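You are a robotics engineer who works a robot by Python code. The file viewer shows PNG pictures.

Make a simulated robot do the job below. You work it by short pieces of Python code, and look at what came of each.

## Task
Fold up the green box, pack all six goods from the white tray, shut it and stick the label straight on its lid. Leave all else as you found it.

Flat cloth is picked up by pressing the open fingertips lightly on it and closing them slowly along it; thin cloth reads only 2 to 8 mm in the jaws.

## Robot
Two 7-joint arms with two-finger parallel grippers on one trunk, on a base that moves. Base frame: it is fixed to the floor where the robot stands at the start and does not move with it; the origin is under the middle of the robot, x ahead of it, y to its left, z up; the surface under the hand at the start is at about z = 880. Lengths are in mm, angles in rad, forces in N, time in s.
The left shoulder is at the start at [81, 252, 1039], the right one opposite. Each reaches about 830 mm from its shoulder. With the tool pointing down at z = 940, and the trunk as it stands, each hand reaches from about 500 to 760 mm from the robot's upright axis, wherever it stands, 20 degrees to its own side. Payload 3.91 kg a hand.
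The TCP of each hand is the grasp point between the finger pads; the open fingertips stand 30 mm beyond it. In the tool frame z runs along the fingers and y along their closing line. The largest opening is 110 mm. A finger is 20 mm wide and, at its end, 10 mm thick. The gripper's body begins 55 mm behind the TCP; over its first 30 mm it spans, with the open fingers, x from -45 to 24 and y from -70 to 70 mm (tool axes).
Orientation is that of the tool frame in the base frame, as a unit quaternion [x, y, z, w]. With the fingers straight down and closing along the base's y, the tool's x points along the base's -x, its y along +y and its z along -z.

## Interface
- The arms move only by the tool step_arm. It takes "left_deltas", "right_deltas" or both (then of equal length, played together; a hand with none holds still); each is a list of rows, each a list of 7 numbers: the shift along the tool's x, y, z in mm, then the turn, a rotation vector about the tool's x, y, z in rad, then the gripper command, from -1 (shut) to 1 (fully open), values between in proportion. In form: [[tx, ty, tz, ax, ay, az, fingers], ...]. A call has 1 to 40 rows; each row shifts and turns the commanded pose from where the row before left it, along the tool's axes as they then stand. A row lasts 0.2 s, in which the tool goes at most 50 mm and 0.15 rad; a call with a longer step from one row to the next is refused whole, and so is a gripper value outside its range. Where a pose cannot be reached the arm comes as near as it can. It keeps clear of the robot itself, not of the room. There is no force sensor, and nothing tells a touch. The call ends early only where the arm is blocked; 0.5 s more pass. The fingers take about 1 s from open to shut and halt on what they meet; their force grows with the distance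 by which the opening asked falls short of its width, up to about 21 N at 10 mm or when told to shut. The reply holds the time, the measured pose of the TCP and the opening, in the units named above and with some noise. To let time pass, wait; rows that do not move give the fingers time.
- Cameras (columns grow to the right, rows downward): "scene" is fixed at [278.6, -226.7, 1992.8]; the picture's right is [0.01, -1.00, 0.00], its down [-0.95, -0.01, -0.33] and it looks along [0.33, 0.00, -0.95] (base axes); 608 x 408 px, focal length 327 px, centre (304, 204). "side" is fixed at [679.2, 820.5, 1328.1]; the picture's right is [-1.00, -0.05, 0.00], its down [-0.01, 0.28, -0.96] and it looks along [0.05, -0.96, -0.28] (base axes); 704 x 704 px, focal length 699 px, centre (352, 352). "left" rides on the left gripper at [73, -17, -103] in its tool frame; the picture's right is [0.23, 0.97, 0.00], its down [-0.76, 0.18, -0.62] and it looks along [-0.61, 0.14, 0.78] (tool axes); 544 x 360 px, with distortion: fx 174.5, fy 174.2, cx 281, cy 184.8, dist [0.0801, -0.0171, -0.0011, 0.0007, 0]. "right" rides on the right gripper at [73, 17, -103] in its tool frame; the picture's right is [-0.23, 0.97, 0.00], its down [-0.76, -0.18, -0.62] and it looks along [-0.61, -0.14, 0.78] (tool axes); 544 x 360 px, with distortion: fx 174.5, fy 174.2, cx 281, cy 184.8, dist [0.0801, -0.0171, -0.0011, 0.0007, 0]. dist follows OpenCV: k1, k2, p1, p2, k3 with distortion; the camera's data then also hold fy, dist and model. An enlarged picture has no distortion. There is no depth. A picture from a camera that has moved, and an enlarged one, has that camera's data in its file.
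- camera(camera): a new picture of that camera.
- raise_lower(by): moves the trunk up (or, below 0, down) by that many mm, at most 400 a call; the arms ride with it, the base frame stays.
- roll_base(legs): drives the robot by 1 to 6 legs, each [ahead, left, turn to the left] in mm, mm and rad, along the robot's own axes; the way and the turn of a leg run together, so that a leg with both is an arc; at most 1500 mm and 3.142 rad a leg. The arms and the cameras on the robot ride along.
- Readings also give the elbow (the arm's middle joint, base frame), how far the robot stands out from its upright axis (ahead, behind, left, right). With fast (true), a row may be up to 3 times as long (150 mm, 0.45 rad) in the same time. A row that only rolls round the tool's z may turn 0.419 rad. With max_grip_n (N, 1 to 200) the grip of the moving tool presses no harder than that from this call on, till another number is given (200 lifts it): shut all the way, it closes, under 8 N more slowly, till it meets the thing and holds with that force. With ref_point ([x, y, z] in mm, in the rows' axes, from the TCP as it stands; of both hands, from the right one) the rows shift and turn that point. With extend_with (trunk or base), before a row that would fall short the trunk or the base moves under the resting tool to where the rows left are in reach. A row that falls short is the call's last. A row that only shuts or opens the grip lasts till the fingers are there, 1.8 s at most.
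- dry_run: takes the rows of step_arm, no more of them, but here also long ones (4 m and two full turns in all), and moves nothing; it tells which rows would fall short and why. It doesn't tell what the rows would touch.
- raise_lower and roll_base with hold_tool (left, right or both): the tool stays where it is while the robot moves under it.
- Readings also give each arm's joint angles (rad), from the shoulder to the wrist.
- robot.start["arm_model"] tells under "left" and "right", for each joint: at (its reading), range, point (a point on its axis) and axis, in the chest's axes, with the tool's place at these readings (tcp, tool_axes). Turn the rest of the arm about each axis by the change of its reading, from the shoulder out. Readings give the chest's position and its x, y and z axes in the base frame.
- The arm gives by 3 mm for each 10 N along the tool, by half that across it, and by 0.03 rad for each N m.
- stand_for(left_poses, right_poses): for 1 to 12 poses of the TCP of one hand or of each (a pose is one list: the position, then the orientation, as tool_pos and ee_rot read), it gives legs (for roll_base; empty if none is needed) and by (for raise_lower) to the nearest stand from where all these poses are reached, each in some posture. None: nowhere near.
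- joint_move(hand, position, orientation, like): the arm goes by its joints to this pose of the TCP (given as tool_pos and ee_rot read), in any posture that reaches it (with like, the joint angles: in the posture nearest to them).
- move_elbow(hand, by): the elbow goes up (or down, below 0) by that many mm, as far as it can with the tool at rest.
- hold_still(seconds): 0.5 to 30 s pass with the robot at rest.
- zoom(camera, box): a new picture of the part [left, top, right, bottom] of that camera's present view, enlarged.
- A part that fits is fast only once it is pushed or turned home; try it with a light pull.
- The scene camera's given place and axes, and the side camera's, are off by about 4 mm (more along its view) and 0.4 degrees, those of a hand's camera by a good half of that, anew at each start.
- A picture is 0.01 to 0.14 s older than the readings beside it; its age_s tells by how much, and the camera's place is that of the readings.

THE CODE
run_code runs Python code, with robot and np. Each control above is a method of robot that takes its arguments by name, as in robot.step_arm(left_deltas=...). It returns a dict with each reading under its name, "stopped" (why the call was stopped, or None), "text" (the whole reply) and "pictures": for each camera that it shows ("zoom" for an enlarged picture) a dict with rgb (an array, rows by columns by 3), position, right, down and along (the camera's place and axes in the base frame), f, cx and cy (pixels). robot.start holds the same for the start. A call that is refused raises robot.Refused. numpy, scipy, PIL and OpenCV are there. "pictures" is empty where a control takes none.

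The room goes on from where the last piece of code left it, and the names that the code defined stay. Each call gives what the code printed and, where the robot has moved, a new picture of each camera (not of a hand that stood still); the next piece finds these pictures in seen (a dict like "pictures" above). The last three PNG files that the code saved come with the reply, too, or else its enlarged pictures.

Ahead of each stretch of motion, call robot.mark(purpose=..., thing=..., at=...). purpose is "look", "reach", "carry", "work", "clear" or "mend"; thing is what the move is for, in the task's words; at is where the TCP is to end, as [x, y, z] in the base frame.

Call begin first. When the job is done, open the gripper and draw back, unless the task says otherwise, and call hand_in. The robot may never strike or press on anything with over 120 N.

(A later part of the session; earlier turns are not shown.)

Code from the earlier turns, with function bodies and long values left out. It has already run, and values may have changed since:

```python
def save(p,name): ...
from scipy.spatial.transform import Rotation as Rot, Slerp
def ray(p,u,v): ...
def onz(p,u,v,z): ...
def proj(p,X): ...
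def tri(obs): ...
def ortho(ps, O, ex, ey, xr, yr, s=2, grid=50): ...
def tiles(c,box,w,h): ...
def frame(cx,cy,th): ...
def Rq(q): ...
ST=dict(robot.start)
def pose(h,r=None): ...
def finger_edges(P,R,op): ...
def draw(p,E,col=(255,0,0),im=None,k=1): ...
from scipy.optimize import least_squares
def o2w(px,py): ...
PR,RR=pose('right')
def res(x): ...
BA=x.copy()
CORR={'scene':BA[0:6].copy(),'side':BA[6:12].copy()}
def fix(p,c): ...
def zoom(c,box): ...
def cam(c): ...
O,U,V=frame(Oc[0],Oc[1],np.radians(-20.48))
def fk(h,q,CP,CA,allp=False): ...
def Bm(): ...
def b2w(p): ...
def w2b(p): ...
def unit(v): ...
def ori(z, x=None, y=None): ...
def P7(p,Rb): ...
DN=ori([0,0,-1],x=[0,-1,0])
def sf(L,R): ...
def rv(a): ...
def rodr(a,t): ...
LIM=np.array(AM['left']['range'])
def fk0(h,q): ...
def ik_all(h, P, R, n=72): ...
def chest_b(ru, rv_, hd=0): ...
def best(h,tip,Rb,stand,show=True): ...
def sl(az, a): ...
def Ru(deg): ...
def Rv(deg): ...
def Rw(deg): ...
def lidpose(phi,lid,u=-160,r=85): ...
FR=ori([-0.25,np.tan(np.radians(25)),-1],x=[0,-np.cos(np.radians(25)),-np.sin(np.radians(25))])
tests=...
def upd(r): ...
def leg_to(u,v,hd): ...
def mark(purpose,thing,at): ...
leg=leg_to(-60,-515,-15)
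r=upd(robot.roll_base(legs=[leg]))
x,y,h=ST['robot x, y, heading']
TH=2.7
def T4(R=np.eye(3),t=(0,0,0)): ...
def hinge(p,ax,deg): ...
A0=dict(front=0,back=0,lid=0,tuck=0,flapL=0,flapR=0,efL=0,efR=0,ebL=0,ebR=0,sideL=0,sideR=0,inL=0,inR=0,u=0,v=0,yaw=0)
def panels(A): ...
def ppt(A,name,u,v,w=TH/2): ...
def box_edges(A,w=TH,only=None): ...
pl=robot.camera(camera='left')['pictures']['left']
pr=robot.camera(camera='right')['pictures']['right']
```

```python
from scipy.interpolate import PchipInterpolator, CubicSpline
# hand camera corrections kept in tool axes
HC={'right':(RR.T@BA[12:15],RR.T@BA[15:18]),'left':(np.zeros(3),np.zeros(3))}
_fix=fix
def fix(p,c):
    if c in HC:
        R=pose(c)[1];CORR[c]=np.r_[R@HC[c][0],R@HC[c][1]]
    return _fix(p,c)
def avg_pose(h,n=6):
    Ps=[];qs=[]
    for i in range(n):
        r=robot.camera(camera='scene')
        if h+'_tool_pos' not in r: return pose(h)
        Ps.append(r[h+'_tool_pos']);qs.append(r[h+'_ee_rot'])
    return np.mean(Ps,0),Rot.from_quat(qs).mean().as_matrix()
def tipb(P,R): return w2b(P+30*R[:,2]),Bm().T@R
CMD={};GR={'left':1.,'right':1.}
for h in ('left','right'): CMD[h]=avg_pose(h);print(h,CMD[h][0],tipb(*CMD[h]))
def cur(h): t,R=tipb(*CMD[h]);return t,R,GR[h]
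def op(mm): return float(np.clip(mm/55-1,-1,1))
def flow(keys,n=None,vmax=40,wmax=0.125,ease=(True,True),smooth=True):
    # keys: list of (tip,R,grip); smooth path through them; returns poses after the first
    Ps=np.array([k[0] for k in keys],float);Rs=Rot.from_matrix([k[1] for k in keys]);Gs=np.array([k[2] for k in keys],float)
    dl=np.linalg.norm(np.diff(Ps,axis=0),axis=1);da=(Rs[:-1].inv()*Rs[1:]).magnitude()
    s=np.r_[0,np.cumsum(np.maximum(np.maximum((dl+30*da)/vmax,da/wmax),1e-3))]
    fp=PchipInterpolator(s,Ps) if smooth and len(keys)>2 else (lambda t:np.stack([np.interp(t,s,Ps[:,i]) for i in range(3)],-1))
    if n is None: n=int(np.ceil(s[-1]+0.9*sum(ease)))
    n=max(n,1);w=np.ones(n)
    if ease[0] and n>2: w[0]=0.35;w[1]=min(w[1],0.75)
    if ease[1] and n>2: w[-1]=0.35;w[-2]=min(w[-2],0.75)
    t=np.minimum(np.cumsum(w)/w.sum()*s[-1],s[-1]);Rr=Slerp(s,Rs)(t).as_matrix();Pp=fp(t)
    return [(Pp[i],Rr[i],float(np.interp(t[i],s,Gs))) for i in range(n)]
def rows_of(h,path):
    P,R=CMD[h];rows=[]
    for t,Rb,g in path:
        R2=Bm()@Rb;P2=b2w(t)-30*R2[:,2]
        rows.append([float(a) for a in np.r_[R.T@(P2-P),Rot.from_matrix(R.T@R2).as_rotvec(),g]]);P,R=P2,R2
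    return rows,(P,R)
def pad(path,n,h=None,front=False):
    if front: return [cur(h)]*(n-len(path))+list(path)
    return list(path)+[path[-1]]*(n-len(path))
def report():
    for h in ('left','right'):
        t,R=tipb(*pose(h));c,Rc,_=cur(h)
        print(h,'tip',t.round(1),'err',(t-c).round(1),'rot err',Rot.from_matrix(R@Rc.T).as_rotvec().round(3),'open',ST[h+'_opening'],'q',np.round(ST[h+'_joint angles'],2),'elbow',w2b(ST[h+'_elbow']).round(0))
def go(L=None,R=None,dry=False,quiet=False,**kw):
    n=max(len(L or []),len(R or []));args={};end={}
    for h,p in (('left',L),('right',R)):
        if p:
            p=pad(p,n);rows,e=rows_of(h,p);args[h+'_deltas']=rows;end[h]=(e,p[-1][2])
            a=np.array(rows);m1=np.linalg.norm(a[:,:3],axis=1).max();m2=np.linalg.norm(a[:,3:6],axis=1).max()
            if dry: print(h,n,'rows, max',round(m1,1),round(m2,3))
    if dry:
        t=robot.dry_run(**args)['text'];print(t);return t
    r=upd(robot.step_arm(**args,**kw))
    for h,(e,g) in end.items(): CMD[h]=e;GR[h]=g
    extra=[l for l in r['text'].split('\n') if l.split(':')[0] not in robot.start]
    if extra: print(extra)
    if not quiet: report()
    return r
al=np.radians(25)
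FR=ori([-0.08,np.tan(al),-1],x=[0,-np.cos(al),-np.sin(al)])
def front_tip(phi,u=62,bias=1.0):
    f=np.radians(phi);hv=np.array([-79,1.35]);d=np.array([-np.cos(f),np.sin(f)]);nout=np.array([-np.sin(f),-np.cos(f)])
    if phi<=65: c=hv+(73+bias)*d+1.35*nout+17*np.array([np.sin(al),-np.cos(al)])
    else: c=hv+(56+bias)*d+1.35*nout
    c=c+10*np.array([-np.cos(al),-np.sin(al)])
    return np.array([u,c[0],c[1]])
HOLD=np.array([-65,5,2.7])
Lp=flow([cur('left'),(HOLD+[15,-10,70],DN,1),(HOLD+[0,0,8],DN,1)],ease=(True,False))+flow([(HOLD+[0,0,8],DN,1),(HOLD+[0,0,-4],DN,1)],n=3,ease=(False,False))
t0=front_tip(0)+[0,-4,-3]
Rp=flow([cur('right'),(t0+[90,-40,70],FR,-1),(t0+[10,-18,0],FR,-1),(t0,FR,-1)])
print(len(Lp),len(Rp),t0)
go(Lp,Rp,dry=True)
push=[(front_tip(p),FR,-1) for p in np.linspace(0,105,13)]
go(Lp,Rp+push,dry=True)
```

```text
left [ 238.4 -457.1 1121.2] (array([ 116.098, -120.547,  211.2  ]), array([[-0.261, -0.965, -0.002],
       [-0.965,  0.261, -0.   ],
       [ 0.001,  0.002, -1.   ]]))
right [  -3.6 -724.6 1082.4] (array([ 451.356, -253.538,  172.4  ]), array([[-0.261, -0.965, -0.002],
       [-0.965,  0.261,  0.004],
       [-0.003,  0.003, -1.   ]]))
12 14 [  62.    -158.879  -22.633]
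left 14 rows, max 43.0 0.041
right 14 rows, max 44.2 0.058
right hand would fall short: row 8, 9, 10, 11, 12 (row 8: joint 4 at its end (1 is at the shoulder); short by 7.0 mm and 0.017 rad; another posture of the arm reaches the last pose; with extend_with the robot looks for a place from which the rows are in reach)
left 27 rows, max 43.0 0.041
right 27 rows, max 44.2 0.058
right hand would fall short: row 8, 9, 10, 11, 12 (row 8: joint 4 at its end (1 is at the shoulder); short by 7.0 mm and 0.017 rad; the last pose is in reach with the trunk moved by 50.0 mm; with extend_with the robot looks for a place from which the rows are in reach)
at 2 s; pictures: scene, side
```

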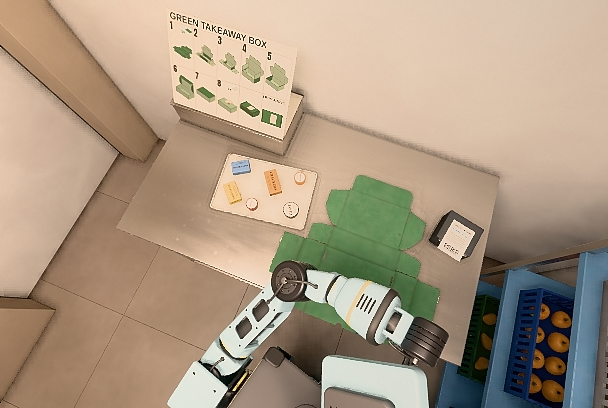

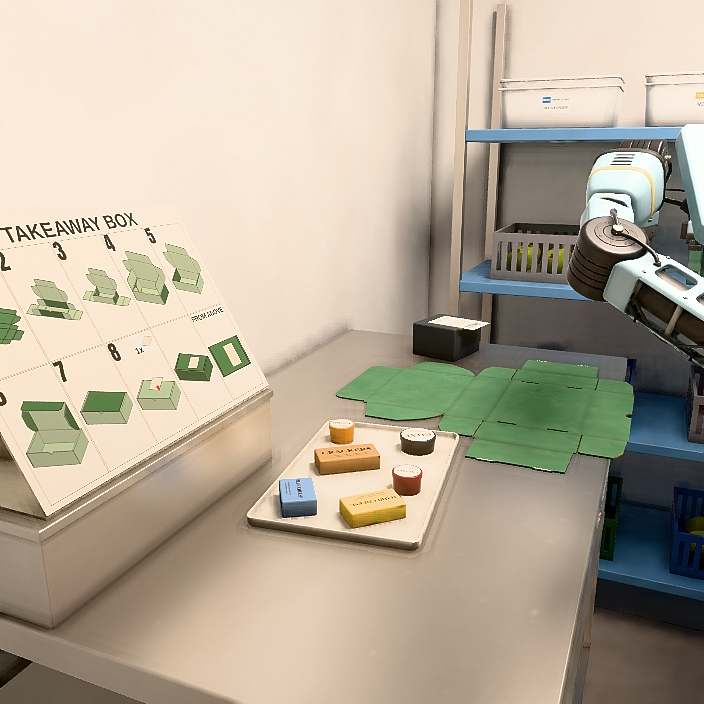

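```python
def wrist_d(h,path):
    cp=w2b(ST['chest position']);ca=Bm().T@np.array(ST['chest axes']).T
    S=cp+ca@[20,252 if h=='left' else -252,0]
    return np.array([np.linalg.norm(t-220*R[:,2]-S) for t,R,g in path]).round(0)
al=np.radians(22)
FR=ori([0.0,np.tan(al),-1],x=[0,-np.cos(al),-np.sin(al)])
UF=55
t0=front_tip(0,UF)+[0,-3,-2]
Rp=flow([cur('right'),(np.array([270,-172,120.]),Rw(-8)@DN,-0.6),(t0+[55,-22,45],Ru(12)@DN,-1),(t0+[10,-10,3],FR,-1),(t0,FR,-1)])
push=[(front_tip(p,UF),FR,-1) for p in np.linspace(0,105,13)]
print(wrist_d('right',Rp+push))
for t,R,g in Rp: print(t.round(0),round(g,2))
go(Lp,Rp,dry=True)
go(Lp,Rp+push,dry=True)
```

```text
[419. 413. 408. 402. 395. 386. 367. 347. 328. 314. 305. 292. 292. 305. 307. 309. 313. 318. 325. 333. 342. 351. 361. 369. 377. 384. 392.]
[ 439. -245.  171.] 0.89
[ 413. -227.  166.] 0.66
[ 378. -206.  157.] 0.36
[ 343. -189.  147.] 0.06
[ 309. -177.  135.] -0.25
[ 275. -172.  122.] -0.55
[ 241. -173.  107.] -0.67
[ 207. -175.   89.] -0.75
[ 173. -178.   69.] -0.83
[ 141. -180.   47.] -0.92
[ 111. -181.   24.] -1.0
[  84. -177.   -3.] -1.0
[  65. -169.  -19.] -1.0
[  55. -159.  -22.] -1.0
left 14 rows, max 43.0 0.041
right 14 rows, max 41.7 0.1
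right hand would fall short: row 11, 12, 13, 14 (row 11: joint 2 at its end (1 is at the shoulder); short by 20.0 mm and 0.017 rad; another posture of the arm reaches the last pose; with extend_with the robot looks for a place from which the rows are in reach)
left 27 rows, max 43.0 0.041
right 27 rows, max 41.7 0.1
right hand would fall short: row 11, 12, 13, 14, 19, 21, 22, 23, 24, 26 (row 11: joint 2 at its end (1 is at the shoulder); short by 20.0 mm and 0.017 rad; the last pose is in reach with the trunk moved by 100.0 mm; with extend_with the robot looks for a place from which the rows are in reach)
at 2 s; pictures: scene, side
```

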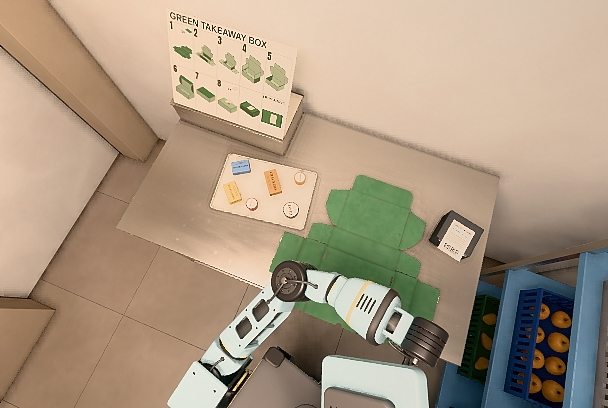

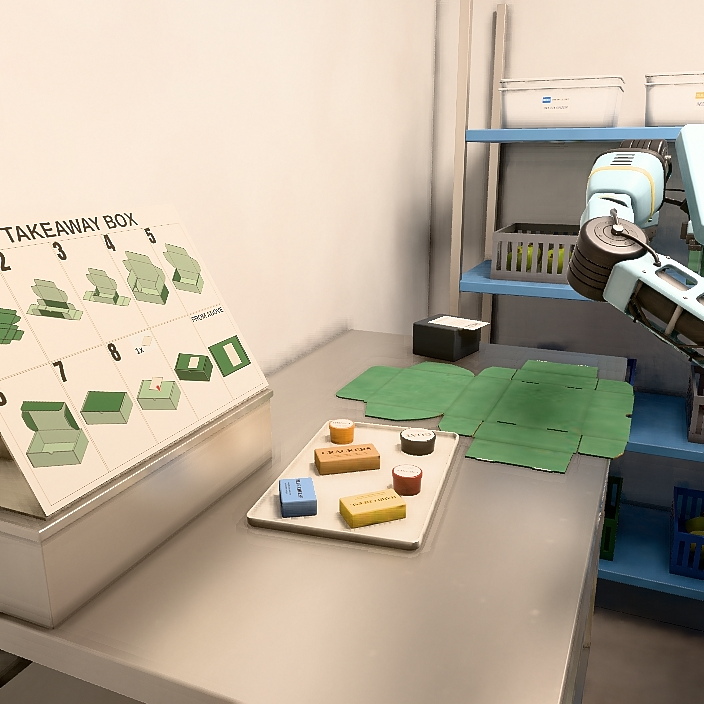

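```python
_fk0=fk0;_ik=ik_all
MIR=np.array([1,1,-1,1,-1,1,-1.])
def fk0(h,q): return _fk0(h,np.asarray(q)*(MIR if h=='right' else 1))
def ik_all(h,P,R,n=72): return [(m,q*(MIR if h=='right' else 1),E) for m,q,E in _ik(h,P,R,n)]
def chest_now(): return w2b(ST['chest position']),Bm().T@np.array(ST['chest axes']).T
def chest_b(*a): return chest_now()
def arm_b(h,q):
    cp,ca=chest_now();S,E,Wr,P,R=fk0(h,q);return cp+ca@E,cp+ca@Wr,cp+ca@(P+30*R[:,2]),ca@R
print(arm_b('right',ST['right_joint angles']))
pre=np.array([85,-180,55.])
res=best('right',pre,FR,())
q1=res[False][1];q0=np.array(ST['right_joint angles'])
for t in np.linspace(0,1,11):
    E,Wr,T,R=arm_b('right',q0+(q1-q0)*t);print(round(t,1),E.round(0),Wr.round(0),T.round(0),R[:,2].round(2))
```

```text
(array([ 495.138, -552.013,  319.764]), array([ 452.09 , -255.262,  392.112]), array([ 451.208, -254.648,  172.111]), array([[-0.261, -0.965, -0.004],
       [-0.965,  0.261,  0.003],
       [-0.002,  0.005, -1.   ]]))
    right + 0.11 [ 2.84  0.42 -1.76  2.4  -1.46  1.23 -1.45] [ 377. -293.  353.]
    right - 0.11 [ 2.84  0.42 -1.76  2.4   1.68 -1.23  1.7 ] [ 377. -293.  353.]
0.0 [ 495. -552.  320.] [ 452. -255.  392.] [ 451. -255.  172.] [-0.  0. -1.]
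0.1 [ 512. -581.  269.] [ 488. -287.  359.] [ 464. -263.  142.] [-0.11  0.11 -0.99]
0.2 [ 526. -584.  215.] [ 501. -296.  320.] [ 453. -251.  110.] [-0.22  0.2  -0.95]
0.3 [ 535. -562.  167.] [ 491. -282.  287.] [ 419. -224.   88.] [-0.32  0.27 -0.91]
0.4 [ 539. -520.  134.] [ 457. -255.  269.] [ 366. -189.   79.] [-0.41  0.3  -0.86]
0.5 [ 536. -464.  123.] [ 402. -226.  266.] [ 299. -161.   83.] [-0.47  0.3  -0.83]
0.6 [ 524. -404.  136.] [ 333. -207.  276.] [ 227. -146.   93.] [-0.48  0.28 -0.83]
0.7 [ 503. -351.  172.] [ 257. -204.  287.] [ 159. -147.   98.] [-0.44  0.26 -0.86]
0.8 [ 471. -311.  225.] [ 184. -217.  291.] [ 108. -159.   93.] [-0.35  0.27 -0.9 ]
0.9 [ 428. -291.  288.] [ 124. -240.  281.] [  81. -173.   76.] [-0.2   0.3  -0.93]
1.0 [ 377. -293.  353.] [  85. -262.  259.] [  85. -180.   55.] [ 0.    0.37 -0.93]
at 2 s; pictures: none, as the robot has not moved
```

```python
def like_for(h,tip,Rb,sign):
    cp,ca=chest_now();P=np.array(tip,float)-30*Rb[:,2];o=[]
    for m,q,E in ik_all(h,ca.T@(P-cp),ca.T@Rb):
        Eb=cp+ca@E
        if Eb[2]<120 or (q[5]>0)!=sign or q[1]>1.5: continue
        mm=np.minimum(q-LIM[:,0],LIM[:,1]-q);o.append((np.sum(1/(mm+0.05)),q,Eb))
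    o.sort(key=lambda a:a[0]);return o[0][1],o[0][2]
def jmove(h,tip,Rb,like):
    p=P7(np.array(tip)-30*Rb[:,2],Rb)
    r=upd(robot.joint_move(hand=h,position=[float(a) for a in p[:3]],orientation=[float(a) for a in p[3:]],like=[float(a) for a in like]))
    CMD[h]=(np.array(p[:3]),Rq(p[3:]));return r
pre=np.array([72,-178,45.])
q1,E1=like_for('right',pre,FR,False);print(q1,E1)
print([arm_b('right',q0+(q1-q0)*t)[2].round(0) for t in np.linspace(0,1,8)])
mark('reach','green box',HOLD+[0,0,30])
go(Lp)
mark('reach','green box',t0-30*FR[:,2])
r=jmove('right',pre,FR,q1);print(r['text']);report()
Rp=flow([cur('right'),(t0+[5,-9,8],FR,-1),(t0,FR,-1)],n=5)
go(None,Rp+push,dry=True)
```

```text
[ 2.473  0.386 -1.483  2.385  1.544 -1.567  1.75 ] [ 379.416 -237.685  260.355]
[array([ 451., -255.,  172.]), array([ 466., -267.,  122.]), array([ 437., -245.,   74.]), array([ 371., -202.,   48.]), array([ 281., -165.,   48.]), array([ 187., -151.,   58.]), array([ 111., -161.,   60.]), array([  72., -178.,   45.])]
["left joints allow a turn about the tool's z of: [1.222, -4.712]"]
left tip [-67.6   5.1   2.2] err [-2.6  0.1  3.5] rot err [ 0.002  0.    -0.   ] open 109.9 q [ 2.31  0.61 -1.57  1.83 -1.43  1.62 -1.66] elbow [-369.  -49.  201.]
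right tip [ 449.2 -253.9  173. ] err [-2.1 -0.4  0.6] rot err [-0.002 -0.004  0.002] open 110.1 q [ 0.57  2.05  0.42  1.9   2.16 -1.75  0.49] elbow [ 492. -550.  321.]
clock: 9.1
left_tool_pos: [420.3, -328.9, 912.1]
left_ee_rot: [0.178, 0.984, 0.0, 0.001]
left_opening: 109.9
left_joint angles: [2.311, 0.614, -1.571, 1.826, -1.429, 1.625, -1.663]
left_elbow: [471.3, -27.1, 1081.9]
right_tool_pos: [189.1, -390.9, 952.0]
right_ee_rot: [0.173, 0.966, -0.033, 0.187]
right_opening: 110.1
right_joint angles: [2.449, 0.389, -1.459, 2.391, 1.539, -1.592, 1.747]
right_elbow: [38.3, -664.7, 1133.2]
trunk travel left (down, up): [-300.0, 214.0]
robot x, y, heading: [-71.5, -157.4, -0.621]
stands out: [549.0, 316.0, 481.0, 419.0]
chest position: [-18.9, -191.1, 1050.3]
chest axes: [[0.6773, -0.4846, -0.5536], [0.5819, 0.8133, 0.0], [0.4502, -0.3222, 0.8328]]
left tip [-67.6   5.1   2.1] err [-2.6  0.1  3.4] rot err [ 0.002  0.    -0.   ] open 109.9 q [ 2.31  0.61 -1.57  1.83 -1.43  1.62 -1.66] elbow [-368.  -53.  202.]
right tip [  71.3 -178.7   44.2] err [-0.7 -0.7 -0.8] rot err [-0.002  0.001  0.003] open 110.1 q [ 2.45  0.39 -1.46  2.39  1.54 -1.59  1.75] elbow [ 381. -235.  253.]
right 18 rows, max 21.9 0.0
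every row is in reach
at 9 s; pictures: scene, right, left, side
```

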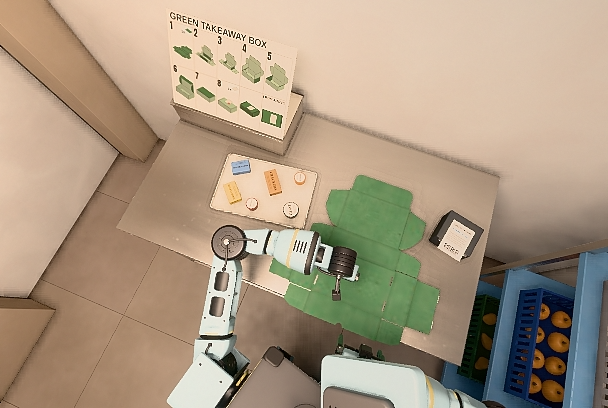

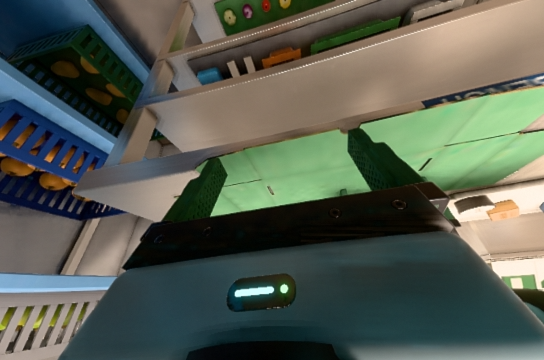

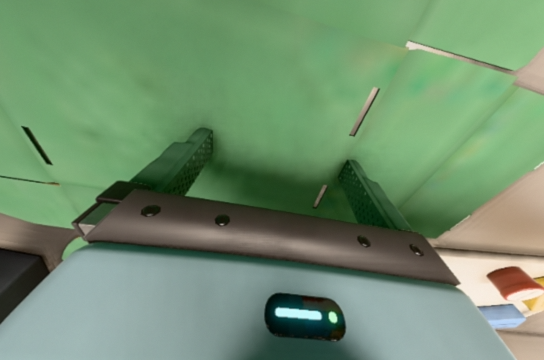

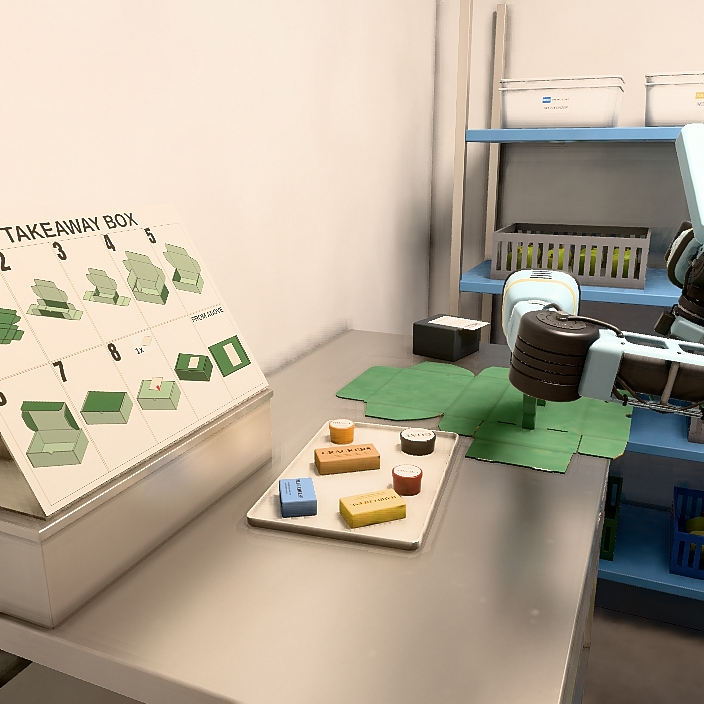

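```python
CMD['left']=(CMD['left'][0]+Bm()@[-2.5,0,0.5],CMD['left'][1])
Rp=flow([(*cur('right')[:2],-1),(t0+[5,-9,8],FR,-1),(t0,FR,-1)],n=5)
push=[(front_tip(p,UF),FR,-1) for p in [0,5,13,23,33,43,53,63,73,83,92,100,105]]
mark('work','green box',push[-1][0]-30*FR[:,2])
go(None,Rp+push)
def view(c,A=None,box=None,k=1,hands=False,w=TH,only=None):
    p=zoom(c,box) if box is not None else cam(c)
    im=draw(p,box_edges(A,w,only) if A is not None else [],k=k)
    if hands:
        for h in ('left','right'): im=draw(p,finger_edges(*pose(h),ST[h+'_opening']),(0,255,255),im,k)
    return im
save(view('left',dict(front=105),k=2.5),'a.png')
save(view('side',dict(front=105),[470,320,650,500]),'b.png')
save(view('scene',dict(front=105),[270,220,450,340],k=2),'c.png')
```

```text
["right joints allow a turn about the tool's z of: [1.571, -4.363]"]
left tip [-65.9   5.8   3.2] err [1.6 0.8 4. ] rot err [0.004 0.001 0.003] open 109.5 q [ 2.31  0.61 -1.57  1.82 -1.43  1.63 -1.66] elbow [-370.  -54.  201.]
right tip [ 54.1 -74.4  52.3] err [-0.9  0.4 -0.7] rot err [ 0.001 -0.001  0.003] open 0.0 q [ 2.41  0.31 -1.49  2.03  1.47 -1.56  1.46] elbow [ 357. -218.  238.]
at 13 s; pictures: scene, right, side, a.png, b.png, c.png
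```

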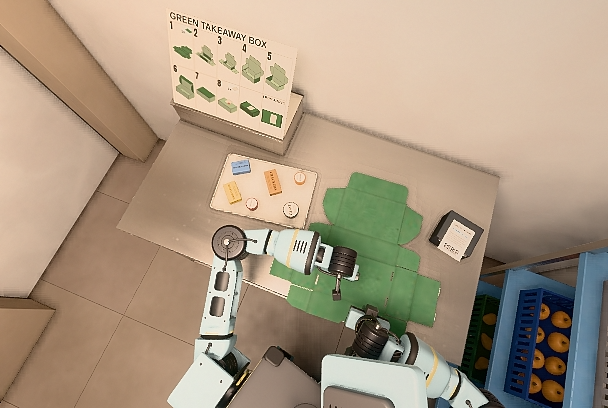

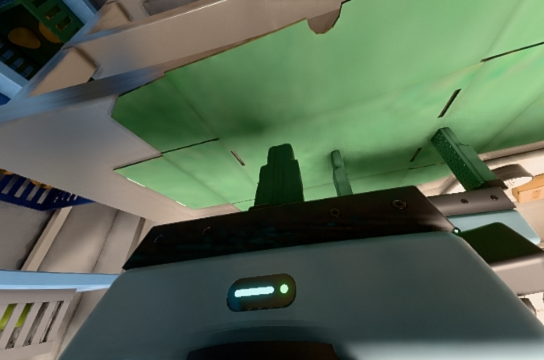

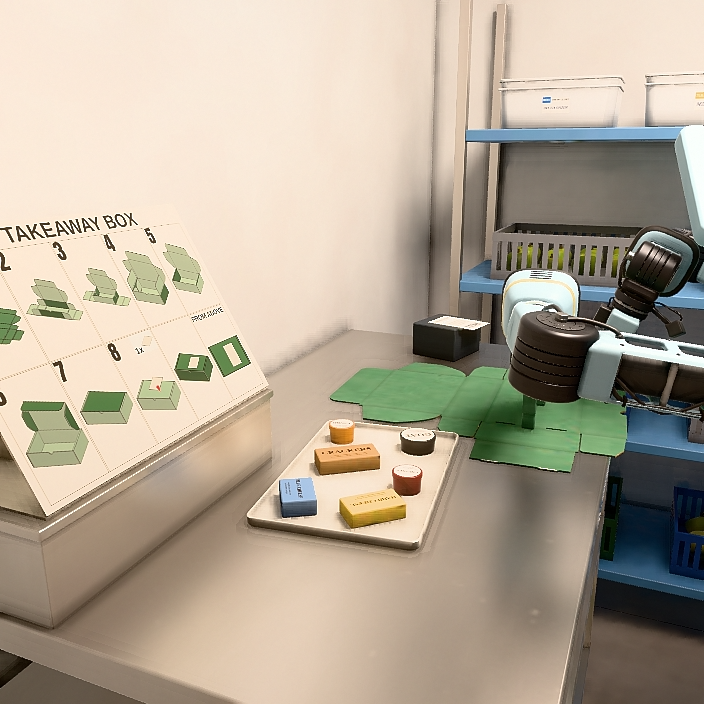

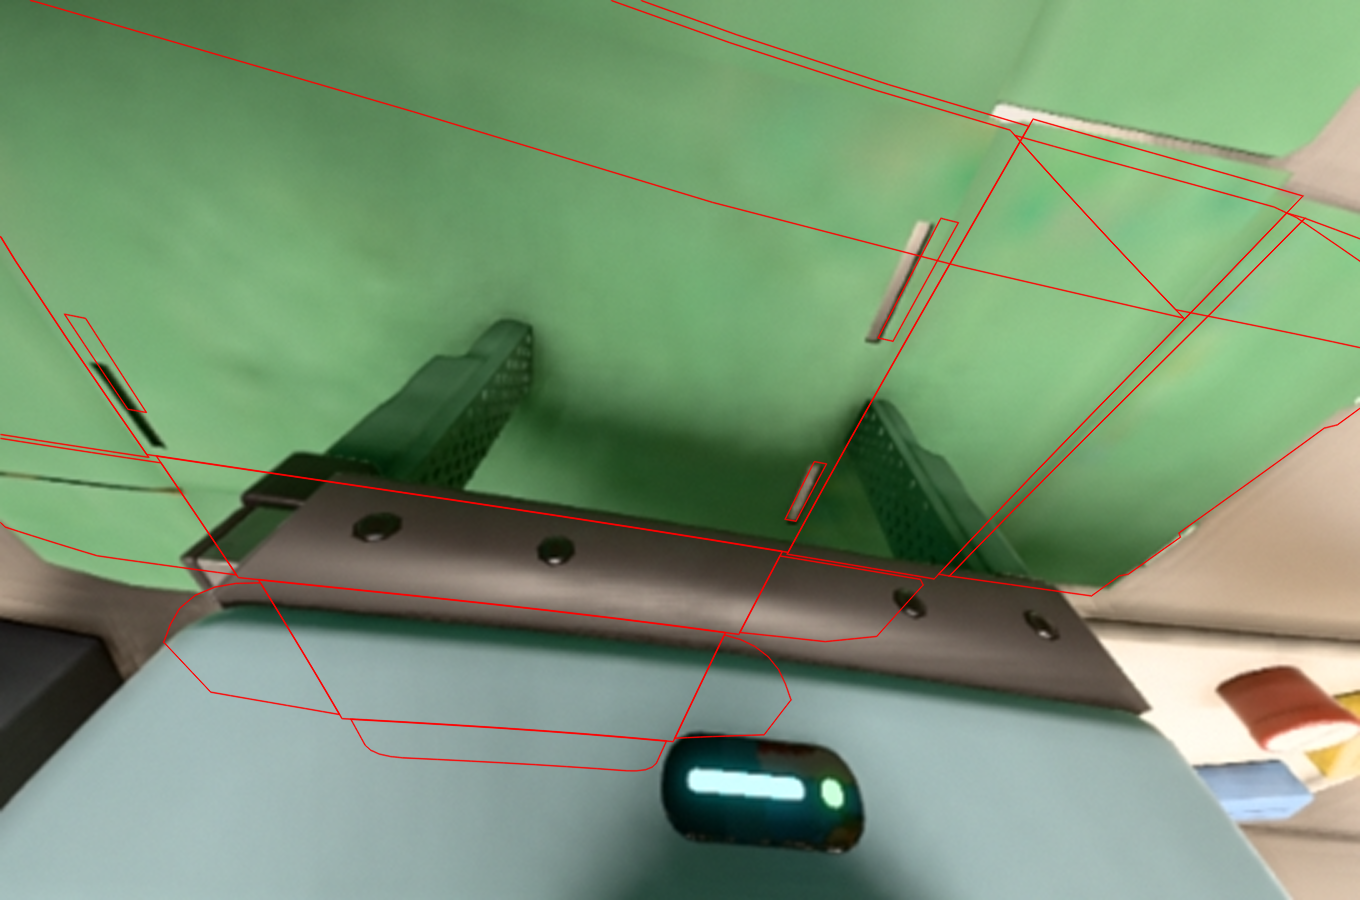

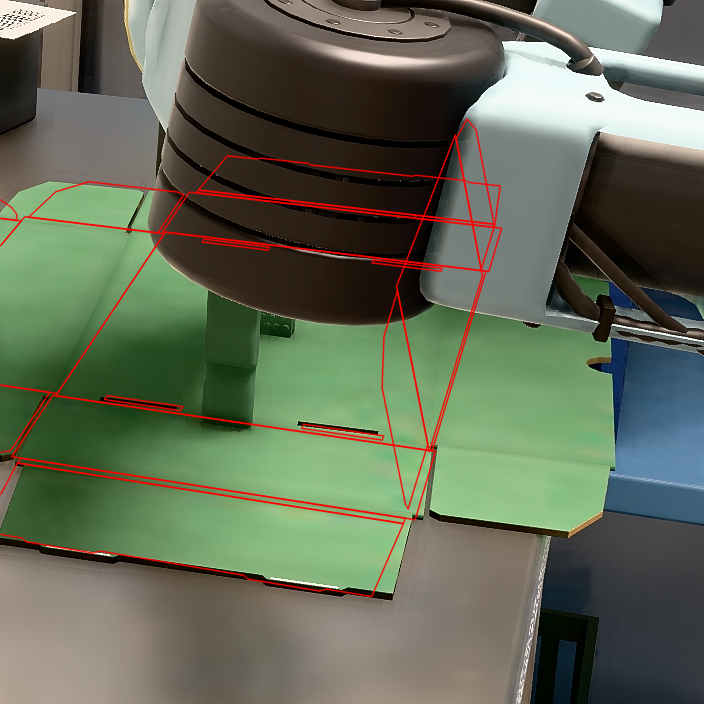

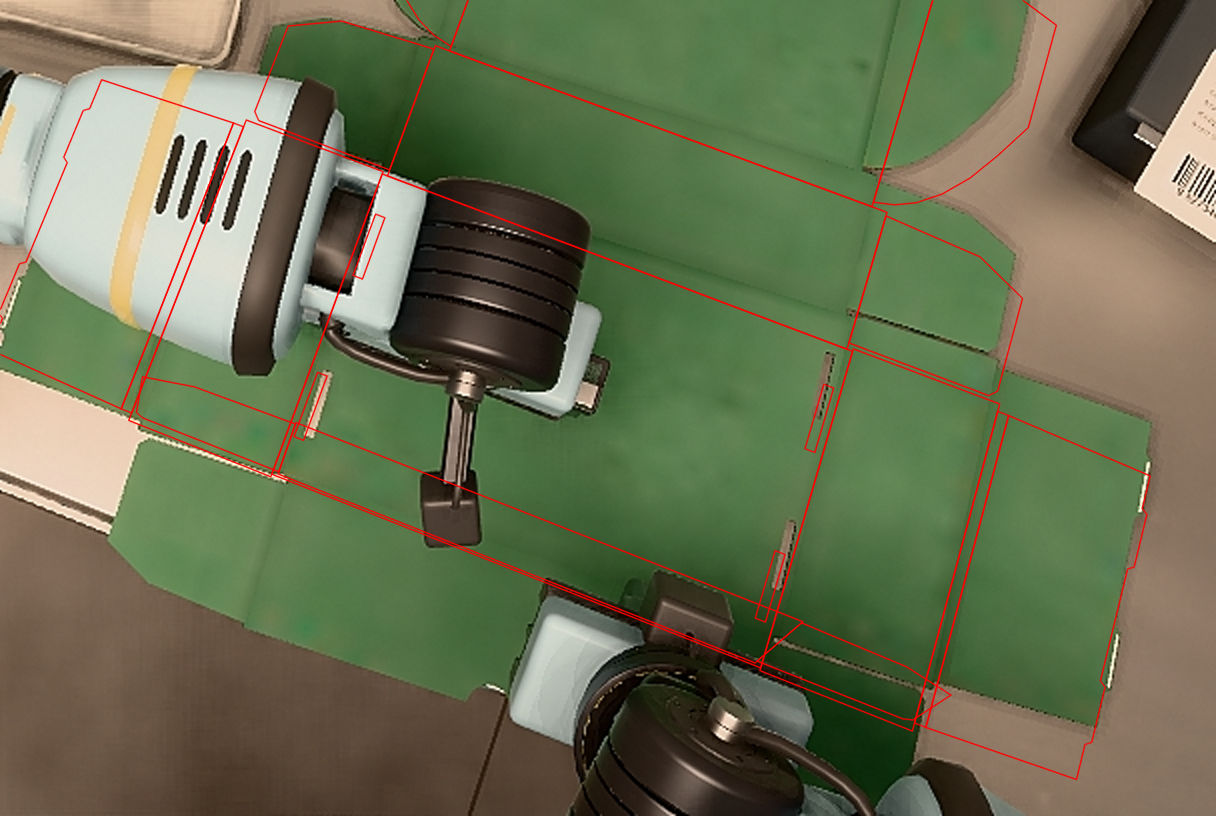

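```python
def fit(obs,A,free,verbose=True):
    # obs: (picture, px, py, panel, u, v, w)
    def r(x):
        B={**A0,**A,**dict(zip(free,x))};Pn=panels(B);o=[]
        for p,px,py,n,u,v,w in obs:
            X=b2w((Pn[n][0]@[u,v,w,1])[:3]);c,d=ray(p,px,py);o+=list(np.cross(X-c,d))
        return np.array(o)
    s=least_squares(r,[{**A0,**A}[k] for k in free])
    if verbose: print({k:round(float(a),1) for k,a in zip(free,s.x)},'res',np.linalg.norm(s.fun.reshape(-1,3),axis=1).round(1))
    return {**A,**{k:float(a) for k,a in zip(free,s.x)}}
pz=zoom('scene',[270,220,450,340])
ob=[(pz,1152/2,422/2,'inR',274.3,73.3,TH),(pz,1093/2,725/2,'inR',274.3,-73.3,TH),(pz,245/2,627/2,'front',-120.5,-152,TH),(pz,786/2,555/2,'floor',117,-42,TH),(pz,317/2,404/2,'floor',-117,-42,TH),(pz,825/2,386/2,'floor',117,42,TH)]
A=fit(ob,{},['u','v','yaw'])
save(view('side',A,[540,380,660,500]),'a.png')
save(view('right',A,k=2.5),'b.png')
save(view('left',A,k=2.5,hands=True),'c.png')
```

```text
{'u': 0.5, 'v': 9.0, 'yaw': 3.4} res [0.3 2.4 1.  0.7 0.2 1. ]
at 13 s; pictures: a.png, b.png, c.png
```

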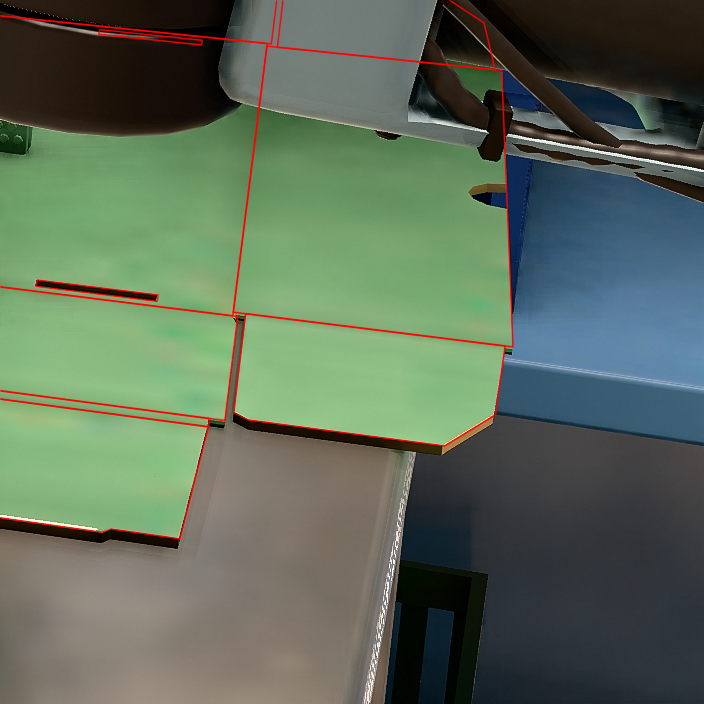

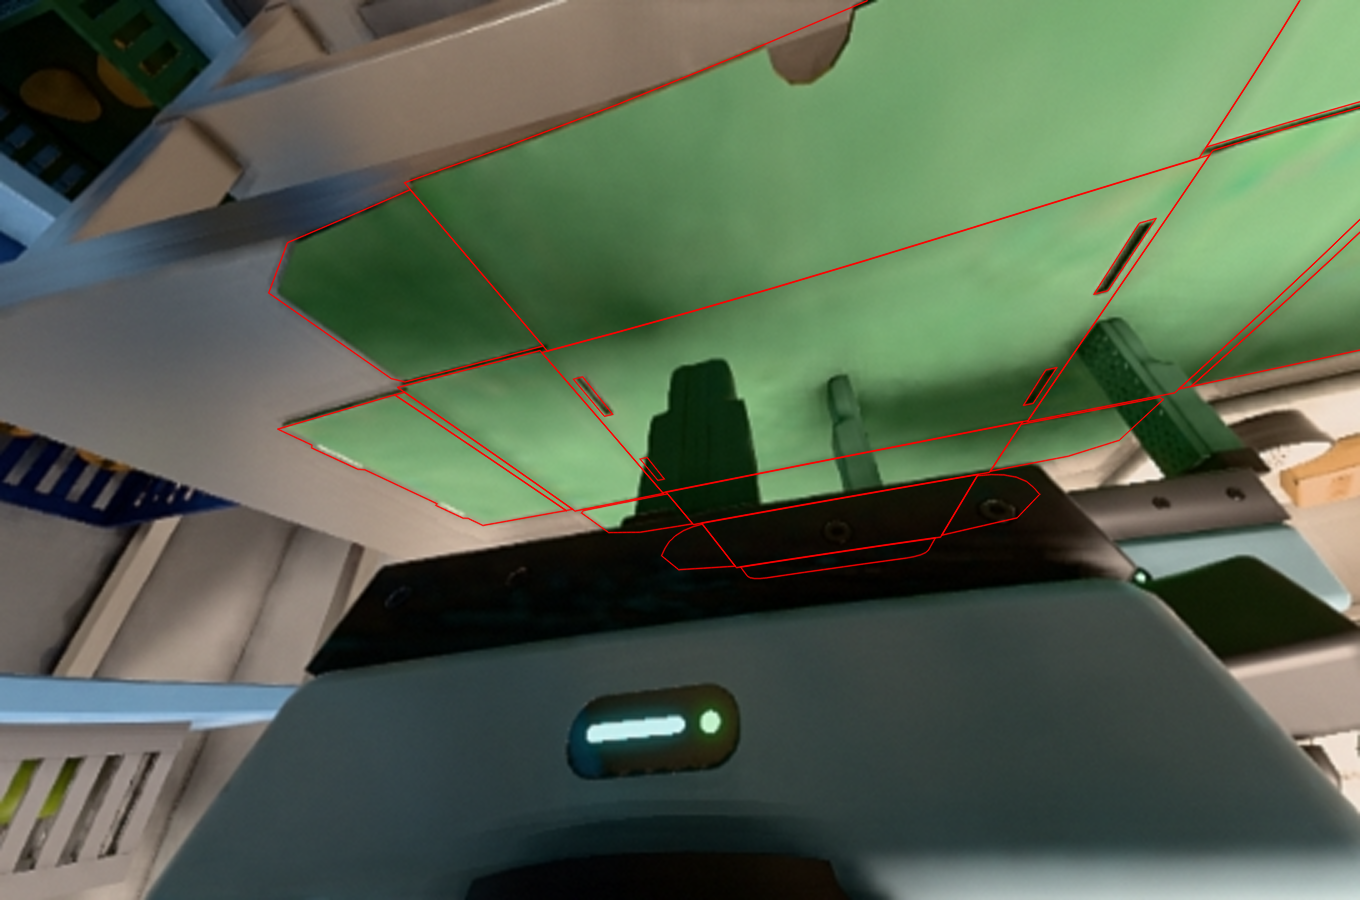

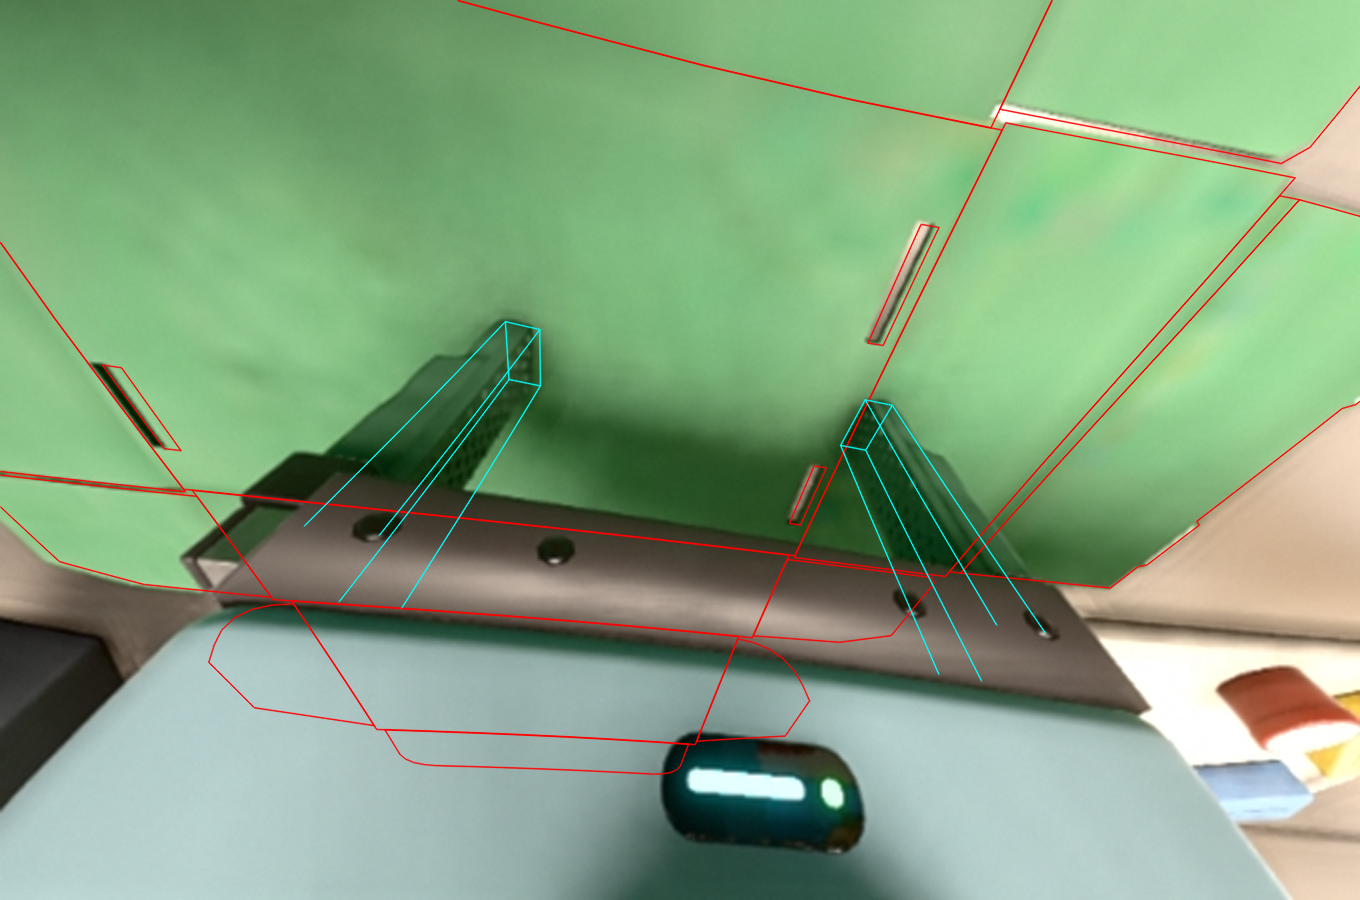

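```python
def Gp(A,path):
    Rr=Rw(A['yaw']);return [(Rr@t+[A['u'],A['v'],0],Rr@R,g) for t,R,g in path]
def press(tip,Rb,F,d=(0,0,-1)):
    f=Rb.T@(F*unit(d));return np.asarray(tip,float)+Rb@(f*[0.15,0.15,0.3])
def slantR(a): return ori([0,np.sin(np.radians(a)),-np.cos(np.radians(a))],x=[0,-1,-0.01])
def front_pose(phi,u,a,L=16,bias=0.5):
    f=np.radians(phi);al=np.radians(a);hv=np.array([-79,1.35]);d=np.array([-np.cos(f),np.sin(f)]);nout=np.array([-np.sin(f),-np.cos(f)])
    if phi<=90-a: c=hv+(73+bias)*d+1.35*nout+L*np.array([np.sin(al),-np.cos(al)])
    else: c=hv+(73-L+bias)*d+1.35*nout
    c=c+10*np.array([-np.cos(al),-np.sin(al)])
    return np.array([u,c[0],c[1]]),slantR(a),-1
RL1=Ru(-15)@DN
lt=np.array([-66.5,15.5,2.4])+RL1@[10,0,0]
Lp=flow([cur('left'),(press(lt,RL1,27),RL1,1)],n=7)
UF=-38
s0=Gp(A,[front_pose(0,UF,45)])[0];print(s0[0])
Rp=flow([cur('right'),(np.array([15,-150,38.]),slantR(35),-1),(s0[0]+[8,-22,16],s0[1],-1),(s0[0]+[0,-10,-2],s0[1],-1),(s0[0]+[0,-1,-2],s0[1],-1)],vmax=28)
push1=Gp(A,[front_pose(p,UF,45) for p in [4,11,19,27,35]])
push2=Gp(A,[front_pose(p,UF,45+5*(p-35)/75) for p in [42,52,62,72,82,92,102,110]])
for t,R,g in Rp: print(t.round(0),(t-10*R[:,0]).round(0))
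print(wrist_d('right',Rp+push1+push2))
go(Lp,Rp+push1+push2,dry=True)
```

```text
[ -28.51  -141.231  -18.385]
[ 52. -85.  53.] [ 52. -76.  57.]
[  45. -106.   51.] [ 45. -97.  56.]
[  34. -128.   47.] [  34. -120.   52.]
[  21. -145.   41.] [  21. -136.   47.]
[   8. -154.   33.] [   8. -146.   39.]
[  -9. -161.   15.] [  -9. -153.   22.]
[ -22. -163.   -5.] [ -23. -156.    2.]
[ -29. -151.  -20.] [ -29. -144.  -13.]
[ -29. -142.  -20.] [ -29. -135.  -13.]
[378. 353. 327. 308. 296. 287. 286. 299. 305. 305. 305. 307. 310. 315. 318. 323. 329. 335. 341. 347. 354. 358.]
left 22 rows, max 1.6 0.05
right 22 rows, max 27.2 0.078
right hand would fall short: row 5, 6, 7 (row 5: the arm would meet the robot's body; short by 20.0 mm and 0.07 rad; another posture of the arm reaches the last pose; with extend_with the robot looks for a place from which the rows are in reach)
at 13 s; pictures: scene, side
```

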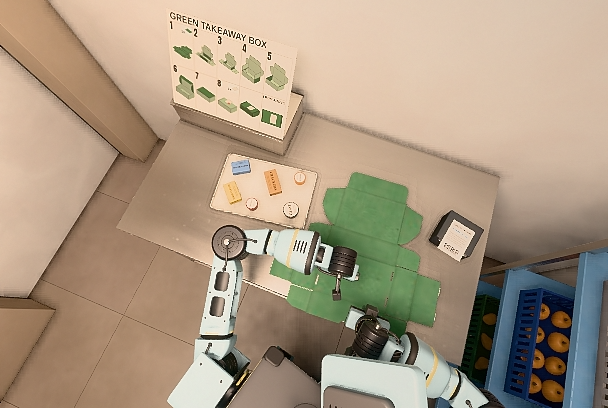

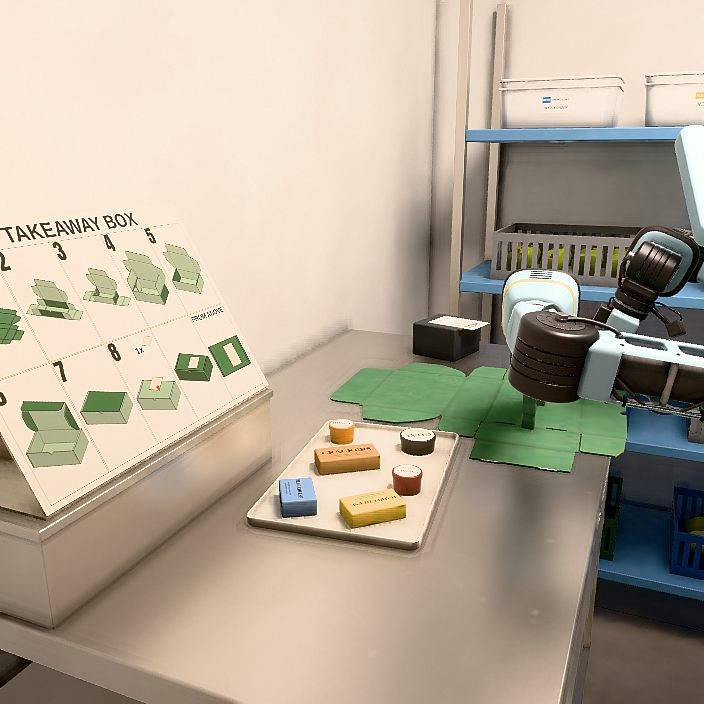

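```python
Rp=flow([cur('right'),(np.array([10,-150,36.]),slantR(24),-1),(s0[0]+[6,-21,10],Rw(3.4)@slantR(32),-1),(s0[0]+[0,-10,-2],Rw(3.4)@slantR(42),-1),(s0[0]+[0,-1,-2],s0[1],-1)],vmax=28,wmax=0.11)
for t,R,g in Rp: print(t.round(0),(t-10*R[:,0]).round(0),(t-220*R[:,2]).round(0))
go(Lp,Rp+push1+push2,dry=True)
```

```text
[ 51. -85.  53.] [ 51. -76.  57.] [  51. -169.  256.]
[  41. -106.   51.] [ 41. -97.  55.] [  41. -191.  254.]
[  29. -129.   46.] [  29. -120.   50.] [  29. -216.  248.]
[  16. -146.   39.] [  16. -136.   43.] [  16. -234.  241.]
[   2. -154.   28.] [   2. -145.   33.] [   3. -250.  226.]
[ -14. -160.    6.] [ -14. -152.   11.] [ -10. -268.  198.]
[ -23. -162.  -10.] [ -24. -154.   -5.] [ -16. -282.  175.]
[ -28. -157.  -19.] [ -28. -149.  -12.] [ -19. -294.  153.]
[ -29. -149.  -20.] [ -29. -142.  -14.] [ -20. -299.  141.]
[ -29. -142.  -20.] [ -29. -135.  -13.] [ -19. -298.  135.]
left 23 rows, max 1.6 0.05
right 23 rows, max 28.7 0.1
right hand would fall short: row 6, 7, 8, 9 (row 6: the arm would meet the robot's body; short by 19.0 mm and 0.035 rad; another posture of the arm reaches the last pose; with extend_with the robot looks for a place from which the rows are in reach)
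at 13 s; pictures: scene, side
```

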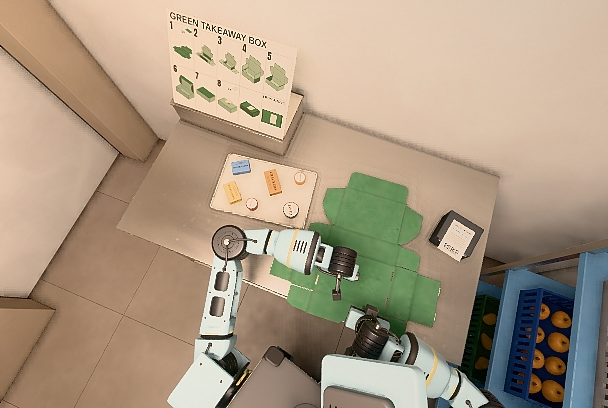

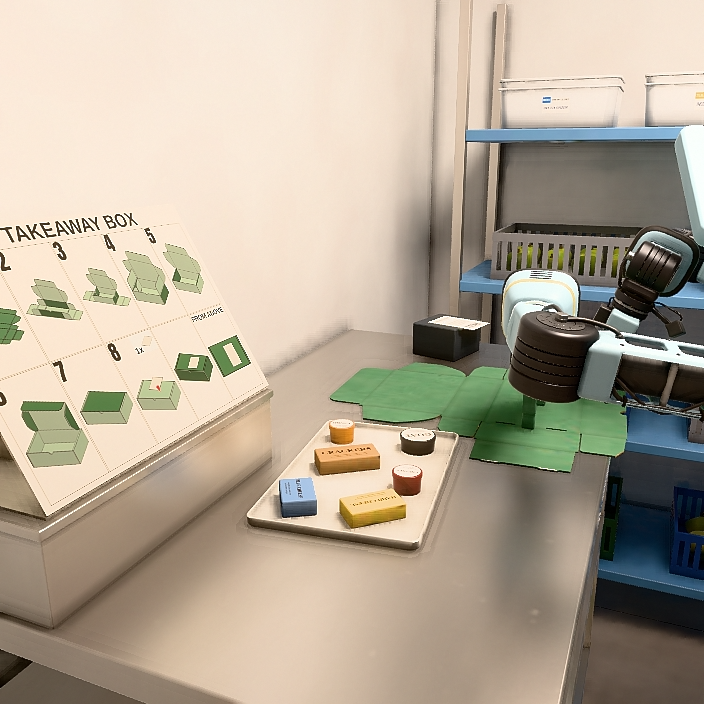

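```python
def resync(h,n=1):
    CMD[h]=pose(h)
mark('mend','green box',[-29,-163,3])
r=upd(robot.roll_base(legs=[[-77,-21,0]],hold_tool='left'));print(r['text']);report()
```

```text
clock: 15.4
left_tool_pos: [420.1, -330.5, 913.1]
left_ee_rot: [0.18, 0.984, 0.0, 0.002]
left_opening: 110.0
left_joint angles: [2.264, 0.541, -1.569, 1.503, -1.48, 1.635, -1.916]
left_elbow: [393.6, -22.3, 1078.2]
right_tool_pos: [218.6, -384.0, 959.8]
right_ee_rot: [0.174, 0.966, -0.034, 0.189]
right_opening: 0.0
right_joint angles: [2.388, 0.311, -1.513, 2.033, 1.447, -1.546, 1.47]
right_elbow: [-13.2, -620.6, 1124.0]
trunk travel left (down, up): [-307.0, 207.0]
robot x, y, heading: [-142.9, -126.6, -0.623]
stands out: [629.0, 315.0, 465.0, 382.0]
chest position: [-93.0, -163.1, 1056.7]
chest axes: [[0.6807, -0.4868, -0.5475], [0.5817, 0.8134, 0.0], [0.4453, -0.3185, 0.8368]]
left tip [-66.    5.5   3.1] err [1.5 0.5 3.9] rot err [ 0.004  0.001 -0.004] open 110.0 q [ 2.26  0.54 -1.57  1.5  -1.48  1.64 -1.92] elbow [-345. -127.  198.]
right tip [  54.6 -153.4   52. ] err [ -0.4 -78.5  -1. ] rot err [0.002 0.    0.001] open 0.0 q [ 2.39  0.31 -1.51  2.03  1.45 -1.55  1.47] elbow [ 357. -299.  244.]
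at 15 s; pictures: scene, right, side
```

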